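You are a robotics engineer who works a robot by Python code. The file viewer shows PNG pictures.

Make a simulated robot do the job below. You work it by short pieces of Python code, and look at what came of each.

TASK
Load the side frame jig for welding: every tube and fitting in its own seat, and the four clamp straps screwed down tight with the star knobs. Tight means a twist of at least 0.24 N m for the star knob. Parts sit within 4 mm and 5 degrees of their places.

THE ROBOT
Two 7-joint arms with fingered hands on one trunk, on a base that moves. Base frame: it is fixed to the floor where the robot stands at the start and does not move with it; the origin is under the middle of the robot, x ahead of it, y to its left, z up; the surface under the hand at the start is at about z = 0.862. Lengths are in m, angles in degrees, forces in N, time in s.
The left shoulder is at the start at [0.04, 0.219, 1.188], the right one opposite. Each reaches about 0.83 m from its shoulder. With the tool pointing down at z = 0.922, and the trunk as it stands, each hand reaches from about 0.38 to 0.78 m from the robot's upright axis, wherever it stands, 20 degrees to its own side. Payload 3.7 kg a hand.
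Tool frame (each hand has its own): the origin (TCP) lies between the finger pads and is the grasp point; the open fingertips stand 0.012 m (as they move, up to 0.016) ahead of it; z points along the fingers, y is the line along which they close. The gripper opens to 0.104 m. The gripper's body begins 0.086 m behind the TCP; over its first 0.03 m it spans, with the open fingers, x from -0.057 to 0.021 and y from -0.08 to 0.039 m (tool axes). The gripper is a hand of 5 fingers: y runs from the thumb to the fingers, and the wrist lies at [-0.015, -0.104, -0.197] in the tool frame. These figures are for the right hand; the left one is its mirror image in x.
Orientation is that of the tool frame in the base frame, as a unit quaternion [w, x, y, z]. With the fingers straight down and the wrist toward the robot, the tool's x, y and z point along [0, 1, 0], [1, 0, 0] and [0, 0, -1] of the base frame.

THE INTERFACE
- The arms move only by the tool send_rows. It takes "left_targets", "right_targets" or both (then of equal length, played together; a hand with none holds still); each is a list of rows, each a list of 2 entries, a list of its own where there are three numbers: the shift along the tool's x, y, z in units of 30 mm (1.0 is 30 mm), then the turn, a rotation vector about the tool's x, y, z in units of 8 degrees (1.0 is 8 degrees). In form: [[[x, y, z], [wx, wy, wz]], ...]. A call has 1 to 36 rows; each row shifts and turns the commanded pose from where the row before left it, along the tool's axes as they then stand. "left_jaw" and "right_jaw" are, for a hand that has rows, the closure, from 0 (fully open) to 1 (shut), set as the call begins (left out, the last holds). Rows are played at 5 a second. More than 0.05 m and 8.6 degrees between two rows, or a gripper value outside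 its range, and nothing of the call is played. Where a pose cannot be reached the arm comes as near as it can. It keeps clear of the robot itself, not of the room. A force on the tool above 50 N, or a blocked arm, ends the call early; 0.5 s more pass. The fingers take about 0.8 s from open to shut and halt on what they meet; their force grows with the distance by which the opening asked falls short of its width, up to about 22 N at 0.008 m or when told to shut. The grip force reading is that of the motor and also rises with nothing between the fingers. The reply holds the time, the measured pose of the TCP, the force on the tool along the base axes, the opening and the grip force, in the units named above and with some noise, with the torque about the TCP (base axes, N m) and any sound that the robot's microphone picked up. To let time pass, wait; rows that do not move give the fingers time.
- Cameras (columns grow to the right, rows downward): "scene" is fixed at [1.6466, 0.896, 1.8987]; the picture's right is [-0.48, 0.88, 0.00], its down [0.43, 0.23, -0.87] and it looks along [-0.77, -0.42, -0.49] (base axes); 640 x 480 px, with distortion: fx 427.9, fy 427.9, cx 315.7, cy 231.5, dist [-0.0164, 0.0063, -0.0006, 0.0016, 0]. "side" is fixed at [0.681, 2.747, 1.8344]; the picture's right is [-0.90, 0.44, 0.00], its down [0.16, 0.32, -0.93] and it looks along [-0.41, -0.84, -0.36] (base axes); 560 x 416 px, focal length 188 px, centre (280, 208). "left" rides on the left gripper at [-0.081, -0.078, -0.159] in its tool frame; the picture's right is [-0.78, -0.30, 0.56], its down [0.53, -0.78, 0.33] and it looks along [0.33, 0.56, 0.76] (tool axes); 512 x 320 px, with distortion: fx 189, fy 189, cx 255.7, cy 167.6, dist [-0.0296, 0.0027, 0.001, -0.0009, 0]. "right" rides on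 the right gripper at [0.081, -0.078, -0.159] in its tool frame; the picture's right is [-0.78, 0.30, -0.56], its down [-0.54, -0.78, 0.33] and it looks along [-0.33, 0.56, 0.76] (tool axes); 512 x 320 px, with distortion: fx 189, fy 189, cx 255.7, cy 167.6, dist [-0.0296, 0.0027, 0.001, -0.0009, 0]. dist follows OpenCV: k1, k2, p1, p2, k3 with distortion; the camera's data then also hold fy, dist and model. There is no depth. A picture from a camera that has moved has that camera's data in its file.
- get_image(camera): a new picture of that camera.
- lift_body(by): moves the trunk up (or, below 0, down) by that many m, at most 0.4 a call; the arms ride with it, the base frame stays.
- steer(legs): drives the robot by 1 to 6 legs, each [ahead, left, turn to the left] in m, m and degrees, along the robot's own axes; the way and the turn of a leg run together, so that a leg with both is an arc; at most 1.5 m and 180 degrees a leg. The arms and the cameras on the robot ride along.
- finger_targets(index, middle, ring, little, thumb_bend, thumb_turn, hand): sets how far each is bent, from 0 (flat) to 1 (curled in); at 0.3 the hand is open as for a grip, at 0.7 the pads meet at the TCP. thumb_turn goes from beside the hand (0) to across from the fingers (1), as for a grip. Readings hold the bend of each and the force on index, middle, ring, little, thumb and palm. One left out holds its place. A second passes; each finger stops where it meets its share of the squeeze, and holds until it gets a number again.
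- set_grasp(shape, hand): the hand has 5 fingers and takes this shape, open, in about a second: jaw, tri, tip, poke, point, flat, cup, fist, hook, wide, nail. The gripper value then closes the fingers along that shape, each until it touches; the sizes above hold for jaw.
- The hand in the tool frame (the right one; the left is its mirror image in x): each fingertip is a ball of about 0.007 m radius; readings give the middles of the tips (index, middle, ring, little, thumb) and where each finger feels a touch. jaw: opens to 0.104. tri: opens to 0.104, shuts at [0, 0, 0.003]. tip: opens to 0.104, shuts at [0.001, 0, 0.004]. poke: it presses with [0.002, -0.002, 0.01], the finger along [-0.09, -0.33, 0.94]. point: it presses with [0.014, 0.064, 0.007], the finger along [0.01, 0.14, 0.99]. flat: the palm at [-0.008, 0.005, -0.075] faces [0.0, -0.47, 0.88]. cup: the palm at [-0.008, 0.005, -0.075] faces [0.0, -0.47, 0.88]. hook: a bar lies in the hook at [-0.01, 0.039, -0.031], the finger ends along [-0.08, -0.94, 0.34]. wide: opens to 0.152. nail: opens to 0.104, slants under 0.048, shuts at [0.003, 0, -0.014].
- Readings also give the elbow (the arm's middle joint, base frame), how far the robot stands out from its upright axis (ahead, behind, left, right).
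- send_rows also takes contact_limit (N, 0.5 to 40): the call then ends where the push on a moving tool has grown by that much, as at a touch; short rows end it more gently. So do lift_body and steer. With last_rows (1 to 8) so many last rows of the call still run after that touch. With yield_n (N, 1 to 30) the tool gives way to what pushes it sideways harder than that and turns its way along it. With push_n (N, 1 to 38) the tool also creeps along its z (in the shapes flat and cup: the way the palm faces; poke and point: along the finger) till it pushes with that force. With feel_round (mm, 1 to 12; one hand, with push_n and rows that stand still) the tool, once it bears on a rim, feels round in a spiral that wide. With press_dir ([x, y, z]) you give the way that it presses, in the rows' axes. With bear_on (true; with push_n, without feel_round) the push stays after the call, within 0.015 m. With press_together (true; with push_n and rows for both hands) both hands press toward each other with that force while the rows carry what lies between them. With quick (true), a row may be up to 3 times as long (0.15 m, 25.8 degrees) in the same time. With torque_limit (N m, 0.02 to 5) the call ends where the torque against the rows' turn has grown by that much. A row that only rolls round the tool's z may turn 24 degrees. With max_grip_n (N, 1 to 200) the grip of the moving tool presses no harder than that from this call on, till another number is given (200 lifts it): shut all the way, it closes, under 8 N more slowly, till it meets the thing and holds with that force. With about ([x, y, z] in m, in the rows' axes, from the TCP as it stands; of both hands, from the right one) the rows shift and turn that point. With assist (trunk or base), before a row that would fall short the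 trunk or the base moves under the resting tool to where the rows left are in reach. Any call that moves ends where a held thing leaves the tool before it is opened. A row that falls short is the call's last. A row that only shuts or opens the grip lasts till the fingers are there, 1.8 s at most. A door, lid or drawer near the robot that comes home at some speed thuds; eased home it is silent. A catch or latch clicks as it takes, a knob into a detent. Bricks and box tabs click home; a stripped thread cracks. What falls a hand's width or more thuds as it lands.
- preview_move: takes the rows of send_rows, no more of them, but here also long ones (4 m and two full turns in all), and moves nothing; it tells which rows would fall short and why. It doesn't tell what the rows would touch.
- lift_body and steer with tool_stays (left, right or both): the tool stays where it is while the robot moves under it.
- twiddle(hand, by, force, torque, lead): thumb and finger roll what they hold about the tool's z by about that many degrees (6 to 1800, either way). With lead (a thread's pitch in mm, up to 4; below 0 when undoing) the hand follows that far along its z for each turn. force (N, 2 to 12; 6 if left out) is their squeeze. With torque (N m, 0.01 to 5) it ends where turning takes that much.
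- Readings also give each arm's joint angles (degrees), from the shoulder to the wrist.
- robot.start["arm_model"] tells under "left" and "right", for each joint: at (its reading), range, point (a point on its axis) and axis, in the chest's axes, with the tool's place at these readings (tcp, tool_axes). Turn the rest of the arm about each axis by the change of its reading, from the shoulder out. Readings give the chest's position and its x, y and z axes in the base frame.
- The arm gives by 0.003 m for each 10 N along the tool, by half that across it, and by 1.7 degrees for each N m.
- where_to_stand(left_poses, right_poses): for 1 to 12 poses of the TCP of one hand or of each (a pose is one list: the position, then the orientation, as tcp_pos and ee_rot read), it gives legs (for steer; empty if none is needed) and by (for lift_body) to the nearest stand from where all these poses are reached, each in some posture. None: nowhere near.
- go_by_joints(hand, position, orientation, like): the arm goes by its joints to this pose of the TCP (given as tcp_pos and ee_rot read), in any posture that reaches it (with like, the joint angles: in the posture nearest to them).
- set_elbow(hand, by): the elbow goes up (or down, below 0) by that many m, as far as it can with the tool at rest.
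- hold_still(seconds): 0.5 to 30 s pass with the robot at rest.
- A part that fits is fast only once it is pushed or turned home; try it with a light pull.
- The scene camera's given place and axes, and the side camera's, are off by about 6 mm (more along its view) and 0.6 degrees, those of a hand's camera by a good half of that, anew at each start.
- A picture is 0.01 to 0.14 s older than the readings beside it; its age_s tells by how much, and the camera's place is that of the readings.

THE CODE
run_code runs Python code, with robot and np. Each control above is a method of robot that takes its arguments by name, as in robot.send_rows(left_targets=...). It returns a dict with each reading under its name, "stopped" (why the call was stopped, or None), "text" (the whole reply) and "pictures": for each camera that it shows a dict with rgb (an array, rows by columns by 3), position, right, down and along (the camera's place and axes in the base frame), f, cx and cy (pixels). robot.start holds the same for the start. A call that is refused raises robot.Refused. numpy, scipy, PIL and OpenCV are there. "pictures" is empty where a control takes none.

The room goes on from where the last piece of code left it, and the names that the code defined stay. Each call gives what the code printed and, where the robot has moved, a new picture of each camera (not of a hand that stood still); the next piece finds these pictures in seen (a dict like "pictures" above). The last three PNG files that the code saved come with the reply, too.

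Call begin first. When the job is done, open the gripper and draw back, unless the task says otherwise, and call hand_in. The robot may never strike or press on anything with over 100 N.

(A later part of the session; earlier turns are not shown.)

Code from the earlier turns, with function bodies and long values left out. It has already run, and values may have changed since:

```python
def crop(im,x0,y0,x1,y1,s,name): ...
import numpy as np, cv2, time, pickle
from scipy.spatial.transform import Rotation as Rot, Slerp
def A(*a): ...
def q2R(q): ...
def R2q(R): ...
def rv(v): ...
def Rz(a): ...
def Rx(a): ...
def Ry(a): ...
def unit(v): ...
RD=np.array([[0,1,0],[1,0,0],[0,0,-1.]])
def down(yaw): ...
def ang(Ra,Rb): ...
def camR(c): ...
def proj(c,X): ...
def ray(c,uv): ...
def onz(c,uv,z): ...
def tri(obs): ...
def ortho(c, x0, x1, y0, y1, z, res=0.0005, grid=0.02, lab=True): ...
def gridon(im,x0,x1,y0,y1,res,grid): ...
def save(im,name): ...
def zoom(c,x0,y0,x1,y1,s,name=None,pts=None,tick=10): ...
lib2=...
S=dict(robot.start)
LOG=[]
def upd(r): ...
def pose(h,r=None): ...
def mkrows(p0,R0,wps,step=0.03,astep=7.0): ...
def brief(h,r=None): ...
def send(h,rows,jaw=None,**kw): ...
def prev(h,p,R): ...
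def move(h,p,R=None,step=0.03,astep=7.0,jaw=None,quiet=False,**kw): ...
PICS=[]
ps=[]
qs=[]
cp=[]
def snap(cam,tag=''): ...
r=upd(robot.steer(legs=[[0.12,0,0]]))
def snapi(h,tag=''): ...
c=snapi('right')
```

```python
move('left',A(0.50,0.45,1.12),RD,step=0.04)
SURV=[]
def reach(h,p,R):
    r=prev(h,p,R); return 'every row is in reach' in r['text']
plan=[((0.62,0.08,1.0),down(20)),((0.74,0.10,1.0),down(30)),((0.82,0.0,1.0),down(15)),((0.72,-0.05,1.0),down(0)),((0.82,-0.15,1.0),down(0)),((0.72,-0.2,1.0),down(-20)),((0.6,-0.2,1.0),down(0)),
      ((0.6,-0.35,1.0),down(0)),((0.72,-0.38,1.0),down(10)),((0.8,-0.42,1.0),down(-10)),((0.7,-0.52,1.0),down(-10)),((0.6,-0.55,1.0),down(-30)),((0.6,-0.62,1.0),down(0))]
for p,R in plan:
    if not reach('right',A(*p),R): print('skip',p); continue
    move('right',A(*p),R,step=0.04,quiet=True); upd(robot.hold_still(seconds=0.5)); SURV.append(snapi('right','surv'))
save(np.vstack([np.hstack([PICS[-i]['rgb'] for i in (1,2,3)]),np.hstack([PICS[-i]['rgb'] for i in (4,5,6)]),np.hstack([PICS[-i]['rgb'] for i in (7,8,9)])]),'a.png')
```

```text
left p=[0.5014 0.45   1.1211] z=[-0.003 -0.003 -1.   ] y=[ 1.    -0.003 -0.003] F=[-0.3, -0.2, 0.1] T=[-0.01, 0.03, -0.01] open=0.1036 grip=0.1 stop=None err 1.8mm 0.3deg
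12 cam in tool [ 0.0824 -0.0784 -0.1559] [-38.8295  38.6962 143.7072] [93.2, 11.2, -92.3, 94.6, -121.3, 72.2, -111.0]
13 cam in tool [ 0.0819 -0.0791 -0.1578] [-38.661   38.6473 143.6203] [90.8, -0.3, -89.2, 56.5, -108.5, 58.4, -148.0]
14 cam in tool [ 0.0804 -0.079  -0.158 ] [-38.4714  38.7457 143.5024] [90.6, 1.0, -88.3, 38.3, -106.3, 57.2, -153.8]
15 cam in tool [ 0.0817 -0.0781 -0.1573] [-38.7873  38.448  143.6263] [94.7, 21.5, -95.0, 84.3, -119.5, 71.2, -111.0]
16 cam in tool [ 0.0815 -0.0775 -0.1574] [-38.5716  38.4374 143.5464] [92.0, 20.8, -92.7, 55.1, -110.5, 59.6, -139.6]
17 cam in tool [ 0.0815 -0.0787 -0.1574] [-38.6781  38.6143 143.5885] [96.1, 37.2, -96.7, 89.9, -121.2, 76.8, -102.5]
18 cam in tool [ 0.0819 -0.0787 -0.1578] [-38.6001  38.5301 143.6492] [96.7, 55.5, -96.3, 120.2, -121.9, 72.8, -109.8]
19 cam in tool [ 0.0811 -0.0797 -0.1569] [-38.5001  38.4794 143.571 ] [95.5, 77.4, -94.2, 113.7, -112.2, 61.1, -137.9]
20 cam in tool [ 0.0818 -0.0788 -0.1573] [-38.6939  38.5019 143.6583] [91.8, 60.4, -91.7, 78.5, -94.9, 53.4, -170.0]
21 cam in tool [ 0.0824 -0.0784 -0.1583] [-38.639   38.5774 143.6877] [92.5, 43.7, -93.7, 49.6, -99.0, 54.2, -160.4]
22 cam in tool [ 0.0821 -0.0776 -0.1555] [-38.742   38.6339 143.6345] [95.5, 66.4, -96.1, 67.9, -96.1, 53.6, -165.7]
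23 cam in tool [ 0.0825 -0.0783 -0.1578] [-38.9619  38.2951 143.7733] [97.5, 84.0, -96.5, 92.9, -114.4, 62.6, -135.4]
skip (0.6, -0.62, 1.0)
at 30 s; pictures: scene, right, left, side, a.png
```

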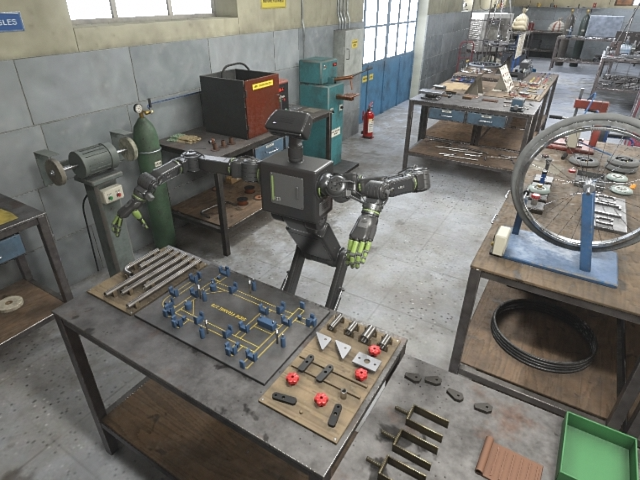

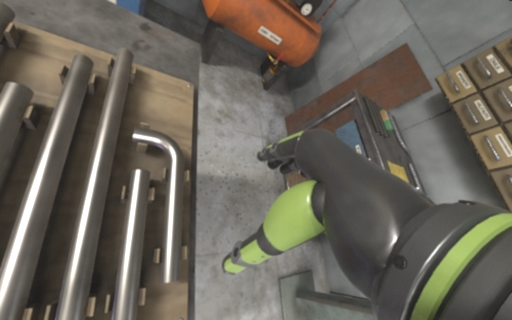

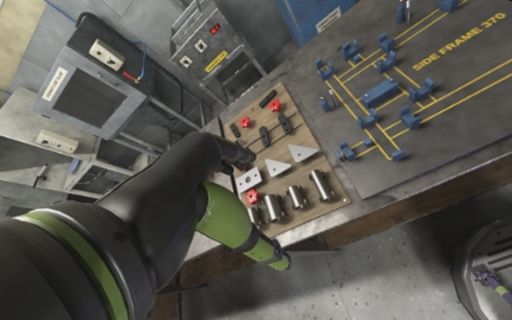

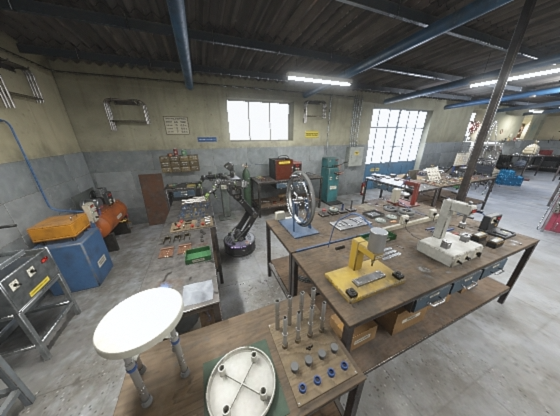

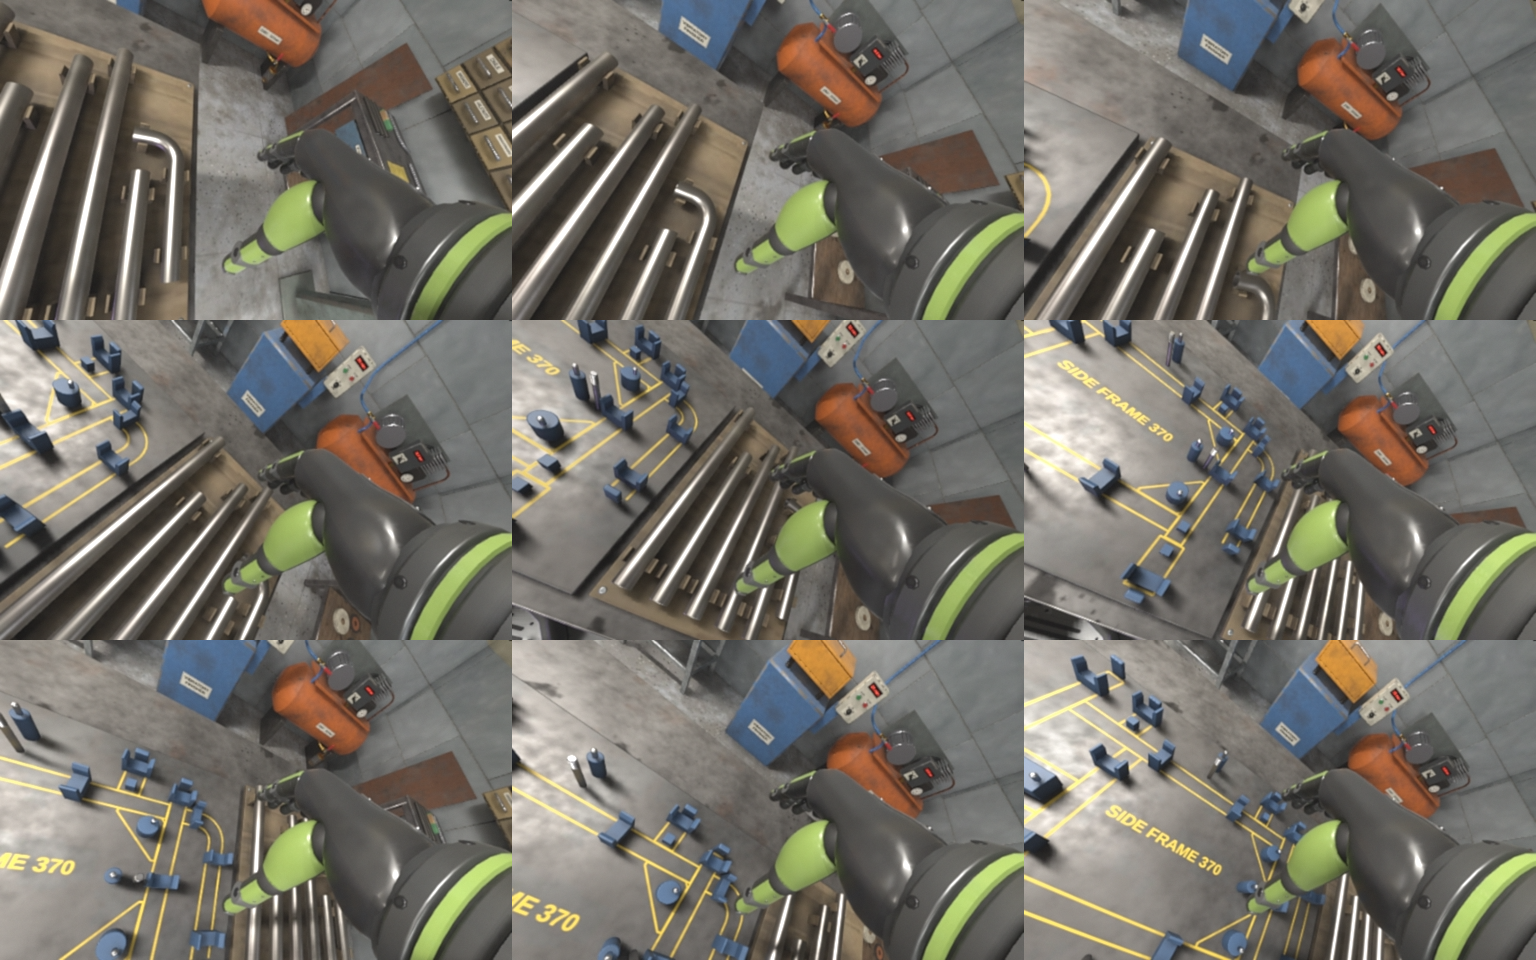

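```python
move('right',A(0.55,-0.42,1.12),down(-15),step=0.04,quiet=True)
plan=[((0.60,0.55,1.0),down(10)),((0.70,0.62,1.0),down(20)),((0.78,0.52,1.0),down(10)),((0.70,0.48,1.0),down(-10)),((0.84,0.42,1.0),down(0)),((0.62,0.40,1.0),down(0)),((0.72,0.33,1.0),down(0)),((0.82,0.28,1.0),down(-10)),((0.60,0.25,1.0),down(-15)),
      ((0.72,0.18,1.0),down(20)),((0.82,0.10,1.0),down(-10)),((0.64,0.05,1.0),down(-20)),((0.74,-0.05,1.0),down(-30)),((0.62,-0.08,1.0),down(-40))]
for p,R in plan:
    if not reach('left',A(*p),R): print('skip',p); continue
    move('left',A(*p),R,step=0.04,quiet=True); upd(robot.hold_still(seconds=0.5)); SURV.append(snapi('left','surv'))
save(np.vstack([np.hstack([PICS[-i]['rgb'] for i in range(j*3+1,j*3+4)]) for j in range(4)]),'a.png')
```

```text
24 cam in tool [-0.081  -0.0783 -0.1598] [ -38.5892  -38.5652 -143.6528] [33.4, 82.2, -24.5, 88.2, 75.1, -62.1, 13.0]
25 cam in tool [-0.0807 -0.0787 -0.1583] [ -38.478   -38.5971 -143.7098] [66.4, 55.7, -30.2, 45.7, 53.0, -69.7, -2.9]
26 cam in tool [-0.0832 -0.0775 -0.1584] [ -38.8118  -38.3404 -143.702 ] [75.1, 40.8, -33.5, 34.6, 49.2, -67.5, -8.2]
27 cam in tool [-0.0831 -0.0775 -0.1568] [ -38.6704  -38.5083 -143.6518] [56.4, 55.6, -27.7, 68.1, 66.5, -76.0, -12.9]
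skip (0.84, 0.42, 1.0)
28 cam in tool [-0.0827 -0.0786 -0.1603] [ -38.6399  -38.3451 -143.5665] [39.6, 68.4, -25.3, 104.7, 62.7, -75.2, 23.3]
29 cam in tool [-0.0819 -0.0772 -0.1581] [ -38.7647  -38.4871 -143.6177] [57.5, 45.7, -35.4, 86.2, 48.7, -81.5, 21.6]
30 cam in tool [-0.0813 -0.0785 -0.1587] [ -38.419   -38.4868 -143.6258] [71.8, 27.0, -39.7, 52.4, 49.4, -72.6, 0.7]
31 cam in tool [-0.0831 -0.0782 -0.1592] [ -38.5812  -38.5361 -143.6892] [45.5, 54.2, -31.3, 117.5, 56.8, -85.3, 28.1]
32 cam in tool [-0.0799 -0.0788 -0.1594] [ -38.5647  -38.5731 -143.5744] [62.2, 25.4, -45.5, 90.7, 26.9, -100.7, 55.5]
33 cam in tool [-0.0819 -0.0778 -0.1594] [ -38.6764  -38.3568 -143.5799] [74.1, 9.9, -46.3, 52.4, 38.5, -74.3, 19.3]
34 cam in tool [-0.0807 -0.0778 -0.1582] [ -38.5893  -38.5287 -143.6033] [59.4, 22.3, -48.3, 105.2, 40.9, -94.0, 37.2]
left p=[ 0.7426 -0.0534  1.    ] z=[ 0.007  0.004 -1.   ] y=[ 0.868 -0.496  0.004] F=[0.1, 0.1, -0.8] T=[-0.01, 0.0, 0.0] open=0.1037 grip=0.0 stop=None err 4.3mm 0.5deg
35 cam in tool [-0.0812 -0.0789 -0.1592] [ -38.568   -38.4516 -143.6652] [71.0, 1.7, -51.8, 64.9, 41.8, -77.2, 18.5]
36 cam in tool [-0.0809 -0.0786 -0.16  ] [ -38.7932  -38.5293 -143.676 ] [63.4, 7.0, -54.4, 94.4, 43.8, -87.7, 26.6]
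at 58 s; pictures: scene, right, left, side, a.png
```

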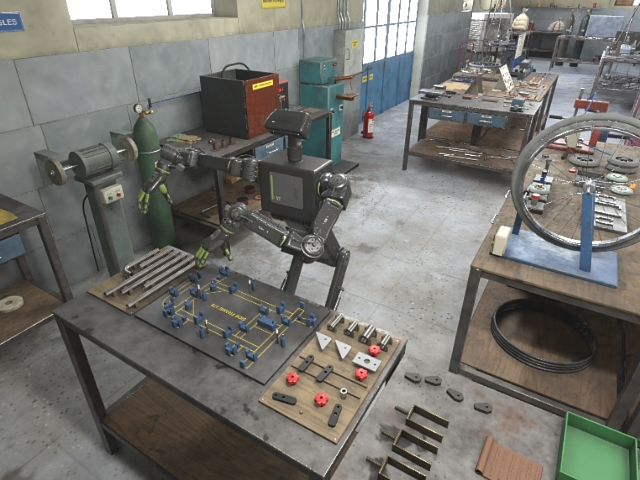

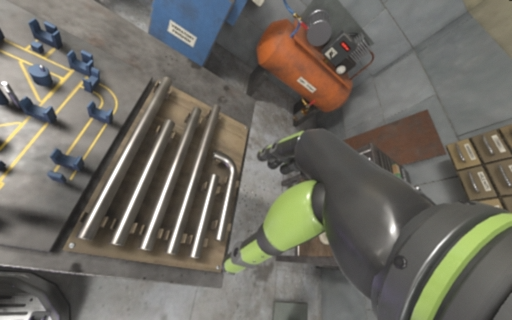

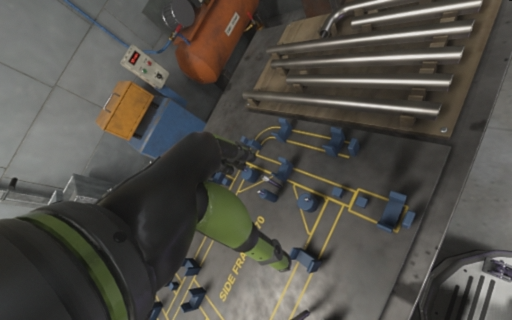

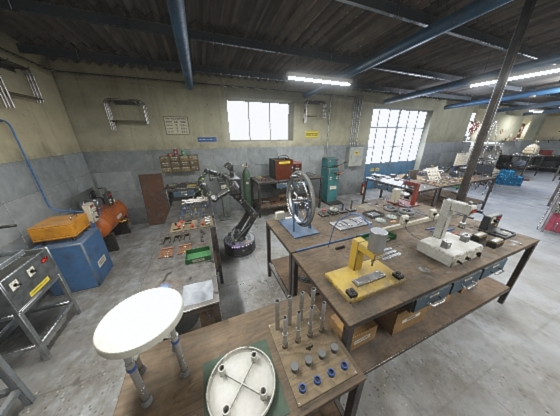

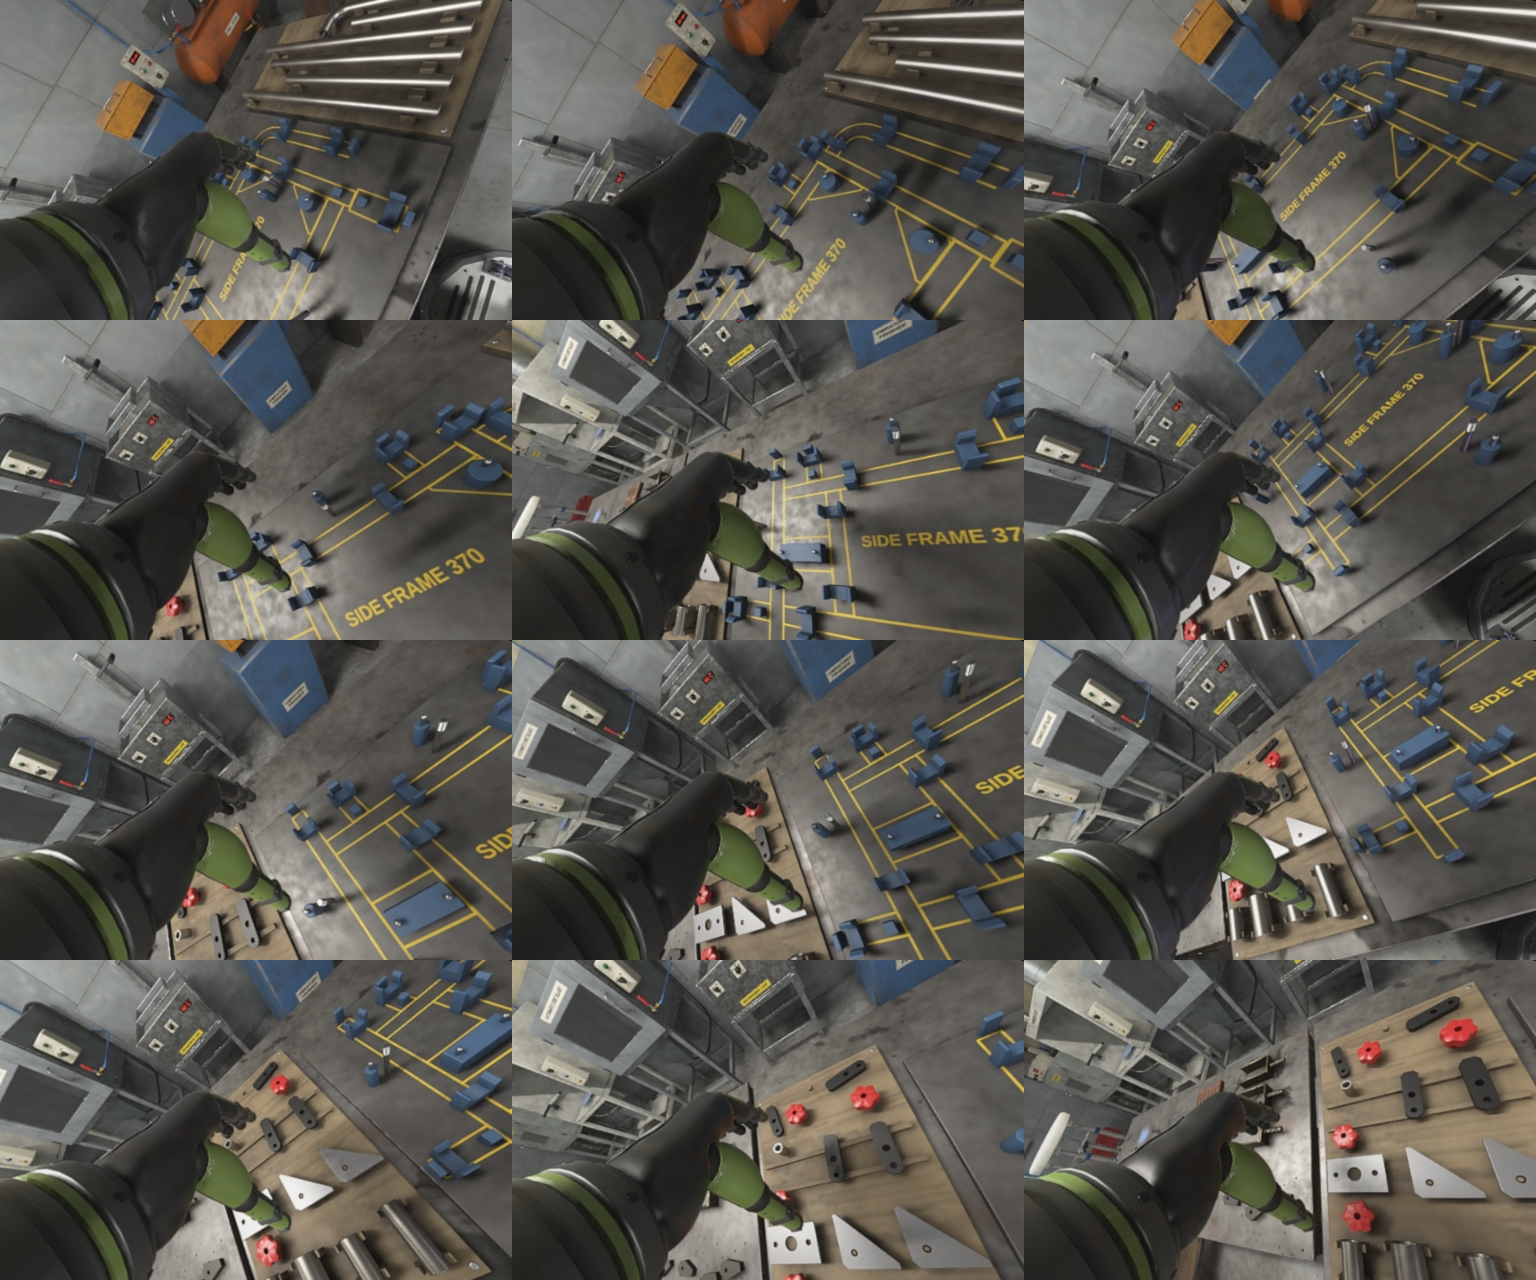

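```python
pickle.dump(PICS,open('pics.pkl','wb'))
HM={}
m=np.ones((320,512),np.uint8)
cv2.fillPoly(m,[np.array([[215,275],[225,245],[255,220],[265,195],[290,178],[250,168],[250,145],[300,122],[335,125],[440,195],[512,200],[512,320],[360,320],[320,255],[290,255],[235,282]])],0); HM['right']=m
m=np.ones((320,512),np.uint8)
cv2.fillPoly(m,[np.array([[298,275],[290,245],[258,220],[250,195],[225,178],[262,172],[262,145],[212,124],[177,127],[72,198],[0,203],[0,320],[155,320],[195,255],[222,255],[280,280]])],0); HM['left']=m
def yel(c):
    f=c['rgb'].astype(np.float32)
    y=(np.minimum(f[...,0],f[...,1]*1.2)-f[...,2])
    return y
def orthoA(c,arr,x0,x1,y0,y1,z,res,T=None):
    xs=np.arange(x1,x0,-res); ys=np.arange(y1,y0,-res)
    X=np.stack(list(np.meshgrid(xs,ys,indexing='ij'))+[np.full((len(xs),len(ys)),z)],-1)
    if T is not None: X=T(X)
    uv=np.nan_to_num(proj(c,X),nan=-100).astype(np.float32)
    im=cv2.remap(arr,uv[...,0],uv[...,1],cv2.INTER_CUBIC)
    w=cv2.remap(HM[c['cam']].astype(np.float32),uv[...,0],uv[...,1],cv2.INTER_NEAREST)
    return im,w,X
st=[]
for c in SURV:
    im,w,X=orthoA(c,yel(c),0.47,0.93,-0.28,0.38,0.862,0.0005)
    d=np.linalg.norm(X-c['position'],axis=-1)
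    st.append(np.where((w>0)&(d<0.5),im,np.nan))
import warnings; warnings.simplefilter('ignore')
mo=np.nanmean(np.array(st),0)
im=np.clip(np.nan_to_num(mo)*2+50,0,255).astype(np.uint8)
save(gridon(cv2.cvtColor(im,cv2.COLOR_GRAY2RGB),0.47,0.93,-0.28,0.38,0.0005,0.02),'a.png')
```

```text
at 58 s; pictures: a.png
```

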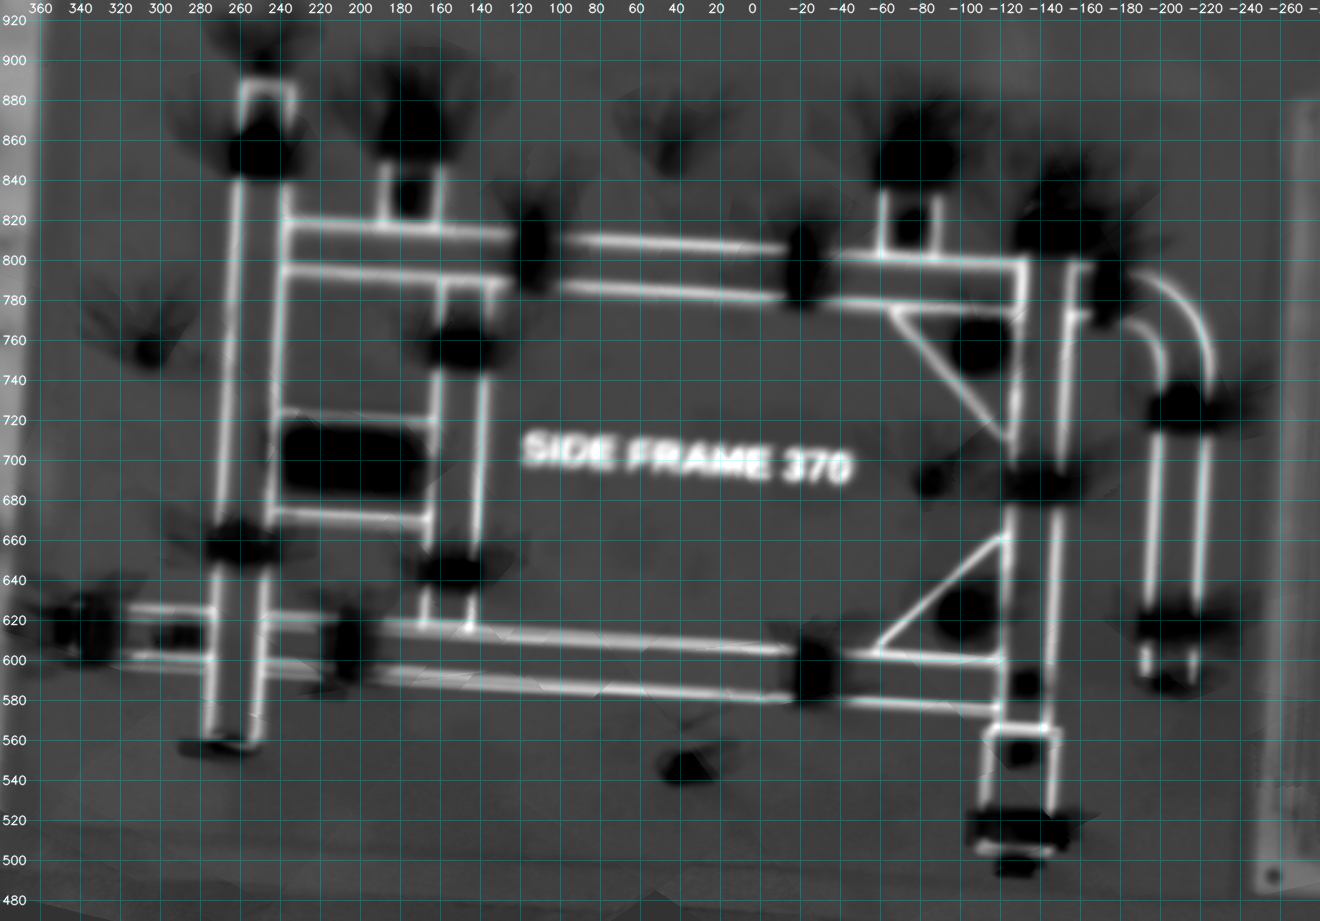

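```python
from scipy.optimize import least_squares
from scipy.ndimage import map_coordinates
JIG=dict(o=A(0.7,0.05,0.862),th=-3.3)
def J2B(U): return np.asarray(U,float)@Rz(JIG['th']).T+JIG['o']
def B2J(X): return (np.asarray(X,float)-JIG['o'])@Rz(JIG['th'])
segs=[((840,261),(560,276)),((840,237),(560,252)),((790,159),(617,168)),((790,135),(617,145)),((800,-131),(570,-119)),((800,-156),(570,-143)),((730,-200),(600,-193)),((730,-224),(600,-217)),
((845,187),(818,189)),((845,160),(818,161)),((833,-62),(803,-60)),((833,-89),(803,-87)),((565,-114),(525,-112)),((565,-147),(525,-145)),
((819,237),(798,-130)),((796,237),(774,-130)),((623,248),(600,-120)),((599,248),(576,-120)),((724,240),(720,163)),((674,243),(670,166)),((626,315),(624,273)),((602,315),(600,273))]
LINES=[]
for a,b in segs:
    a=B2J(A(a[0]/1e3,a[1]/1e3,0.862)); b=B2J(A(b[0]/1e3,b[1]/1e3,0.862))
    ax=0 if abs(a[0]-b[0])>abs(a[1]-b[1]) else 1
    LINES.append(dict(ax=ax,off=(a[1-ax]+b[1-ax])/2,lo=min(a[ax],b[ax]),hi=max(a[ax],b[ax])))
CAL={'left':np.zeros(6),'right':np.zeros(6),'scene':np.zeros(6)}
def cc(c,cal=None,ex=None):
    cal=CAL[c['cam']] if cal is None else cal
    R=camR(c); d=dict(c); R2=R@rv(cal[3:6]); p=c['position']+R@cal[:3]/1000
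    if ex is None: ex=c.get('ex')
    if ex is not None: p=p+ex[:3]/1000; R2=rv(ex[3:6])@R2
    d['position']=p; d['right'],d['down'],d['along']=R2.T; d.pop('ex',None); return d
def extract(c,W=0.007,maxd=0.48):
    k=cc(c); Y=yel(c); out=[]; f=c['rgb'].astype(np.float32); Bl=f[...,2]-f[...,0]
    s=np.linspace(-W,W,29)
    for li,L in enumerate(LINES):
        ts=np.arange(L['lo']+0.007,L['hi']-0.006,0.004)
        U=np.zeros((len(ts),len(s),3)); U[...,L['ax']]=ts[:,None]; U[...,1-L['ax']]=L['off']+s[None]
        X=J2B(U); uv=np.nan_to_num(proj(k,X),nan=-100)
        ok=(uv[...,0]>2)&(uv[...,0]<c['rgb'].shape[1]-3)&(uv[...,1]>2)&(uv[...,1]<c['rgb'].shape[0]-3)
        if c['cam'] in HM: ok&=map_coordinates(HM[c['cam']],[uv[...,1],uv[...,0]],order=0)>0
        pr=map_coordinates(Y,[uv[...,1],uv[...,0]],order=3); bl=map_coordinates(Bl,[uv[...,1],uv[...,0]],order=1)
        for i in range(len(ts)):
            if not ok[i].all() or np.linalg.norm(X[i,14]-k['position'])>maxd or bl[i].max()>12: continue
            p=pr[i]; j=p.argmax(); base=max(p[:max(j,1)].min(),p[j:].min()); amp=p[j]-base
            if amp<25 or j<5 or j>23 or base>0.4*p[j]: continue
            w=np.clip(p-base-0.35*amp,0,None)
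            if (w>0).sum()>16: continue
            s0=(w*s).sum()/w.sum(); u=np.zeros(3); u[L['ax']]=ts[i]; u[1-L['ax']]=L['off']+s0
            out.append((li,*proj(k,J2B(u))))
    return np.array(out).reshape(-1,3)
def lres(k,ob,offs,o,th):
    X=onz(k,ob[:,1:],o[2]); U=(X-o)@Rz(th); li=ob[:,0].astype(int)
    ax=np.array([L['ax'] for L in LINES])[li]
    d=np.linalg.norm(X-k['position'],axis=1)
    return (U[np.arange(len(U)),1-ax]-offs[li])*1000*0.3/d
def calib(pics,free_ex=False):
    obs=[(c,extract(c)) for c in pics]; obs=[(c,o) for c,o in obs if len(o)>15]
    nL=len(LINES)
    x0=np.r_[CAL['left'],CAL['right'],JIG['o'][2]*1000,JIG['th'],[L['off']*1000 for L in LINES]]
    def f(x):
        o=A(0.7,0.05,x[12]/1000); r=[]
        for c,ob in obs:
            r.append(lres(cc(c,x[0:6] if c['cam']=='left' else x[6:12],np.zeros(6)),ob,x[14:]/1000,o,x[13]))
        r.append(np.r_[x[0:3]/3,x[3:6]/0.4,x[6:9]/3,x[9:12]/0.4]*1.0)
        return np.concatenate(r)
    s=least_squares(f,x0,loss='soft_l1',f_scale=0.3); x=s.x
    CAL['left']=x[0:6];CAL['right']=x[6:12];JIG['o'][2]=x[12]/1000;JIG['th']=x[13]
    for L,v in zip(LINES,x[14:]): L['off']=v/1000
    print('cal',x[:14],'rms',np.sqrt(np.mean(s.fun**2)),'med',np.median(abs(s.fun)),len(s.fun))
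    return obs,s
for i in range(3): obs,s=calib(SURV+[PICS[11]])
print([round(L['off']*1000,1) for L in LINES])
for c,ob in obs:
    r=lres(cc(c),ob,np.array([L['off'] for L in LINES]),JIG['o'],JIG['th']); ax=np.array([L['ax'] for L in LINES])[ob[:,0].astype(int)]
    print(c['id'],c['cam'],len(ob),'rms %.2f'%np.sqrt(np.mean(r**2)),'du %.2f dv %.2f'%(np.median(r[ax==1]),np.median(r[ax==0])))
print(np.sqrt(np.diag(np.linalg.inv(s.jac.T@s.jac)))[:14]*0.2)
```

```text
cal [ -0.8852   2.978   -4.4814   0.2158  -0.2381  -0.1305   0.8665   1.9818   0.2277   0.0674   0.126    0.4129 862.6935  -3.3855] rms 0.4656069830454658 med 0.2507007714403271 4489
cal [ -0.5531   2.7077  -4.5442   0.1576  -0.2402  -0.1009  -0.2926   3.5326  -0.1244   0.2745   0.3807   0.524  862.3673  -3.3737] rms 0.5286414577943365 med 0.28569446089850675 4825
cal [ -0.5117   2.8085  -4.661    0.1782  -0.2606  -0.1104   0.1455   3.0669   0.1175   0.2049   0.2838   0.4857 862.4639  -3.3707] rms 0.53845504018817 med 0.292525703220446 4781
[np.float64(218.2), np.float64(193.7), np.float64(113.1), np.float64(89.4), np.float64(-176.4), np.float64(-200.8), np.float64(-248.6), np.float64(-272.6), np.float64(144.6), np.float64(117.5), np.float64(-105.1), np.float64(-132.3), np.float64(-171.7), np.float64(-205.8), np.float64(108.2), np.float64(84.1), np.float64(-91.8), np.float64(-115.9), np.float64(11.1), np.float64(-38.9), np.float64(-91.7), np.float64(-115.6)]
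12 right 276 rms 0.21 du 0.11 dv -0.04
13 right 328 rms 1.28 du -1.65 dv 0.42
14 right 216 rms 0.52 du 0.41 dv -0.53
15 right 317 rms 0.43 du 0.41 dv 0.23
16 right 133 rms 0.28 du 0.07 dv -0.35
17 right 181 rms 0.25 du -0.22 dv 0.14
18 right 270 rms 0.32 du 0.17 dv 0.25
19 right 152 rms 0.27 du -0.25 dv -0.21
20 right 138 rms 0.39 du -0.25 dv -0.33
24 left 76 rms 0.24 du 0.30 dv -0.17
27 left 165 rms 0.46 du -0.33 dv 0.48
28 left 227 rms 0.25 du -0.05 dv -0.23
29 left 295 rms 0.79 du 0.73 dv -0.37
30 left 250 rms 0.50 du -0.66 dv 0.18
31 left 263 rms 0.60 du 0.28 dv -0.83
32 left 322 rms 0.33 du 0.03 dv 0.37
33 left 177 rms 0.16 du -0.02 dv -0.07
34 left 278 rms 0.29 du -0.19 dv 0.31
35 left 246 rms 0.28 du -0.29 dv -0.01
36 left 190 rms 0.60 du 0.74 dv 0.21
11 right 269 rms 0.54 du -0.67 dv -0.34
[0.3122 0.1969 0.4275 0.0125 0.0181 0.006  0.3198 0.1987 0.4232 0.0119 0.0164 0.0065 0.5508 0.0045]
at 58 s; pictures: none, as the robot has not moved
```

```python
NOM={}
for h in('left','right'):
    cs=[c for c in PICS if c['cam']==h and c['id']>=10]
    NOM[h]=(np.mean([c['tR'].T@(c['position']-c['tp']) for c in cs],0),Rot.from_matrix([c['tR'].T@camR(c) for c in cs]).mean().as_matrix())
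    print(h,NOM[h][0],NOM[h][1].T)
def blend(c,w):
    d=dict(c); t,Rm=NOM[c['cam']]; p2=c['tp']+c['tR']@t; R2=c['tR']@Rm; R=camR(c)
    d['position']=(1-w)*c['position']+w*p2
    R3=R@Rot.from_rotvec(w*Rot.from_matrix(R.T@R2).as_rotvec()).as_matrix(); d['right'],d['down'],d['along']=R3.T; return d
import copy
keep=copy.deepcopy((CAL,JIG,LINES))
for w in (0,0.25,0.5,0.75,1.0):
    CAL,JIG,LINES=copy.deepcopy(keep); print(w); obs,s=calib([blend(c,w) for c in SURV+[PICS[11]]])
CAL,JIG,LINES=copy.deepcopy(keep)
```

```text
left [-0.0817 -0.0782 -0.1589] [[-0.7762 -0.2957  0.5569]
 [ 0.5345 -0.7771  0.3324]
 [ 0.3344  0.5556  0.7612]]
right [ 0.0817 -0.0786 -0.1573] [[-0.776   0.2953 -0.5574]
 [-0.5346 -0.7768  0.3328]
 [-0.3347  0.5563  0.7606]]
0
cal [ -0.529    2.7861  -4.7181   0.1767  -0.2618  -0.1092  -0.1619   3.3173  -0.2046   0.249    0.3641   0.5052 862.5122  -3.3721] rms 0.5365365135086408 med 0.2923358537186533 4760
0.25
cal [ -1.3665   2.2788  -4.793    0.1404  -0.1932  -0.0898   0.487    2.5864  -0.0948   0.1996   0.3097   0.4622 862.8691  -3.3693] rms 0.47074757350081314 med 0.2553957585326398 4744
0.5
cal [ -2.2984   1.6854  -5.1795   0.1206  -0.1338  -0.0746   1.384    1.7702  -0.2252   0.1472   0.2597   0.4167 863.5567  -3.3747] rms 0.43507881344906907 med 0.2184604960926091 4748
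0.75
cal [ -3.263    0.8878  -5.8528   0.0969  -0.0956  -0.0497   2.6967   0.8384  -0.4796   0.0826   0.1685   0.3752 864.5815  -3.3805] rms 0.44167935961999627 med 0.22470747520341905 4767
1.0
cal [ -4.0284   0.3136  -6.1574   0.0763  -0.0514  -0.0317   3.6842   0.126   -0.5015   0.0246   0.0912   0.3405 865.1797  -3.382 ] rms 0.4800222168291024 med 0.28526820290529176 4794
at 58 s; pictures: none, as the robot has not moved
```

```python
def tool(yaw=0,pitch=0,roll=0):
    # pitch>0: fingers lean forward (+x); roll>0: fingers lean to +y
    return Rz(yaw)@Ry(-pitch)@Rx(roll)@RD
N0=len(PICS)
plan=[((0.66,0.10,1.03),tool(-20,-10,25)),((0.70,0.22,1.02),tool(0,20,30)),((0.70,0.25,1.12),tool(0,0,20)),((0.66,0.28,1.0),tool(-50,20,10)),((0.62,0.15,1.0),tool(10,35,0)),((0.72,0.36,1.03),tool(-80,25,0))]
for p,R in plan:
    if not reach('left',A(*p),R): print('skip',p); continue
    move('left',A(*p),R,step=0.04,quiet=True); upd(robot.hold_still(seconds=0.5)); SURV.append(snapi('left','surv'))
move('left',A(0.55,0.45,1.12),down(0),step=0.04,quiet=True)
plan=[((0.66,-0.15,1.02),tool(0,20,-30)),((0.70,-0.12,1.12),tool(0,0,-20)),((0.66,-0.16,1.0),tool(50,20,-10)),((0.74,-0.25,1.02),tool(80,25,0)),((0.62,-0.05,1.0),tool(-10,35,0)),((0.68,0.05,1.03),tool(20,-10,-25)),((0.70,0.12,1.0),tool(60,15,0))]
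for p,R in plan:
    if not reach('right',A(*p),R): print('skip',p); continue
    move('right',A(*p),R,step=0.04,quiet=True); upd(robot.hold_still(seconds=0.5)); SURV.append(snapi('right','surv'))
def sheet(cs,n=3):
    ims=[c['rgb'].copy() for c in cs]
    for im,c in zip(ims,cs): cv2.putText(im,str(c['id']),(240,20),0,0.6,(0,255,255),2)
    while len(ims)%n: ims.append(np.zeros_like(ims[0]))
    return np.vstack([np.hstack(ims[i:i+n]) for i in range(0,len(ims),n)])
save(sheet(PICS[N0:]),'a.png')
```

```text
left p=[0.6637 0.1034 1.032 ] z=[-0.007  0.451 -0.892] y=[ 0.923 -0.339 -0.179] F=[-0.4, -0.5, -0.7] T=[-0.01, 0.01, -0.02] open=0.1037 grip=0.1 stop=None err 5.4mm 0.4deg
37 cam in tool [-0.0818 -0.0781 -0.16  ] [ -38.6394  -38.5194 -143.4819] [76.2, 20.2, -62.7, 94.9, 41.6, -105.8, 26.2]
38 cam in tool [-0.0787 -0.0784 -0.1601] [ -38.4485  -38.6221 -143.6853] [67.5, 36.3, -68.4, 108.9, 10.1, -99.2, 48.6]
39 cam in tool [-0.0807 -0.0783 -0.1592] [ -38.439   -38.7288 -143.5625] [81.1, 35.4, -53.5, 92.8, 41.1, -105.7, 29.1]
40 cam in tool [-0.0805 -0.0787 -0.1581] [ -38.4303  -38.6135 -143.6681] [43.7, 65.7, -37.5, 101.3, 91.8, -45.8, -31.7]
41 cam in tool [-0.0809 -0.0765 -0.1587] [ -38.4673  -38.5639 -143.6998] [30.3, 29.0, -44.2, 131.3, -17.6, -91.2, 54.9]
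skip (0.72, 0.36, 1.03)
42 cam in tool [ 0.0838 -0.0787 -0.1578] [-38.422   38.2053 143.5572] [101.3, 25.4, -110.3, 111.4, -144.6, 98.8, -96.5]
43 cam in tool [ 0.0818 -0.0801 -0.1575] [-38.6203  38.515  143.6891] [109.1, 22.0, -95.1, 85.2, -113.7, 90.8, -125.4]
44 cam in tool [ 0.0829 -0.0784 -0.1576] [-38.692   38.3789 143.6599] [90.3, 59.6, -98.6, 109.6, -112.2, 25.6, -168.5]
45 cam in tool [ 0.0821 -0.0791 -0.1574] [-38.549   38.5273 143.5159] [97.5, 28.8, -140.4, 27.4, -161.7, -84.0, -102.2]
skip (0.62, -0.05, 1.0)
skip (0.68, 0.05, 1.03)
46 cam in tool [ 0.0822 -0.0785 -0.1564] [-38.5612  38.2954 143.6547] [117.1, -3.3, -143.1, 72.7, -151.2, -12.5, -76.1]
at 88 s; pictures: scene, right, left, side, a.png
```

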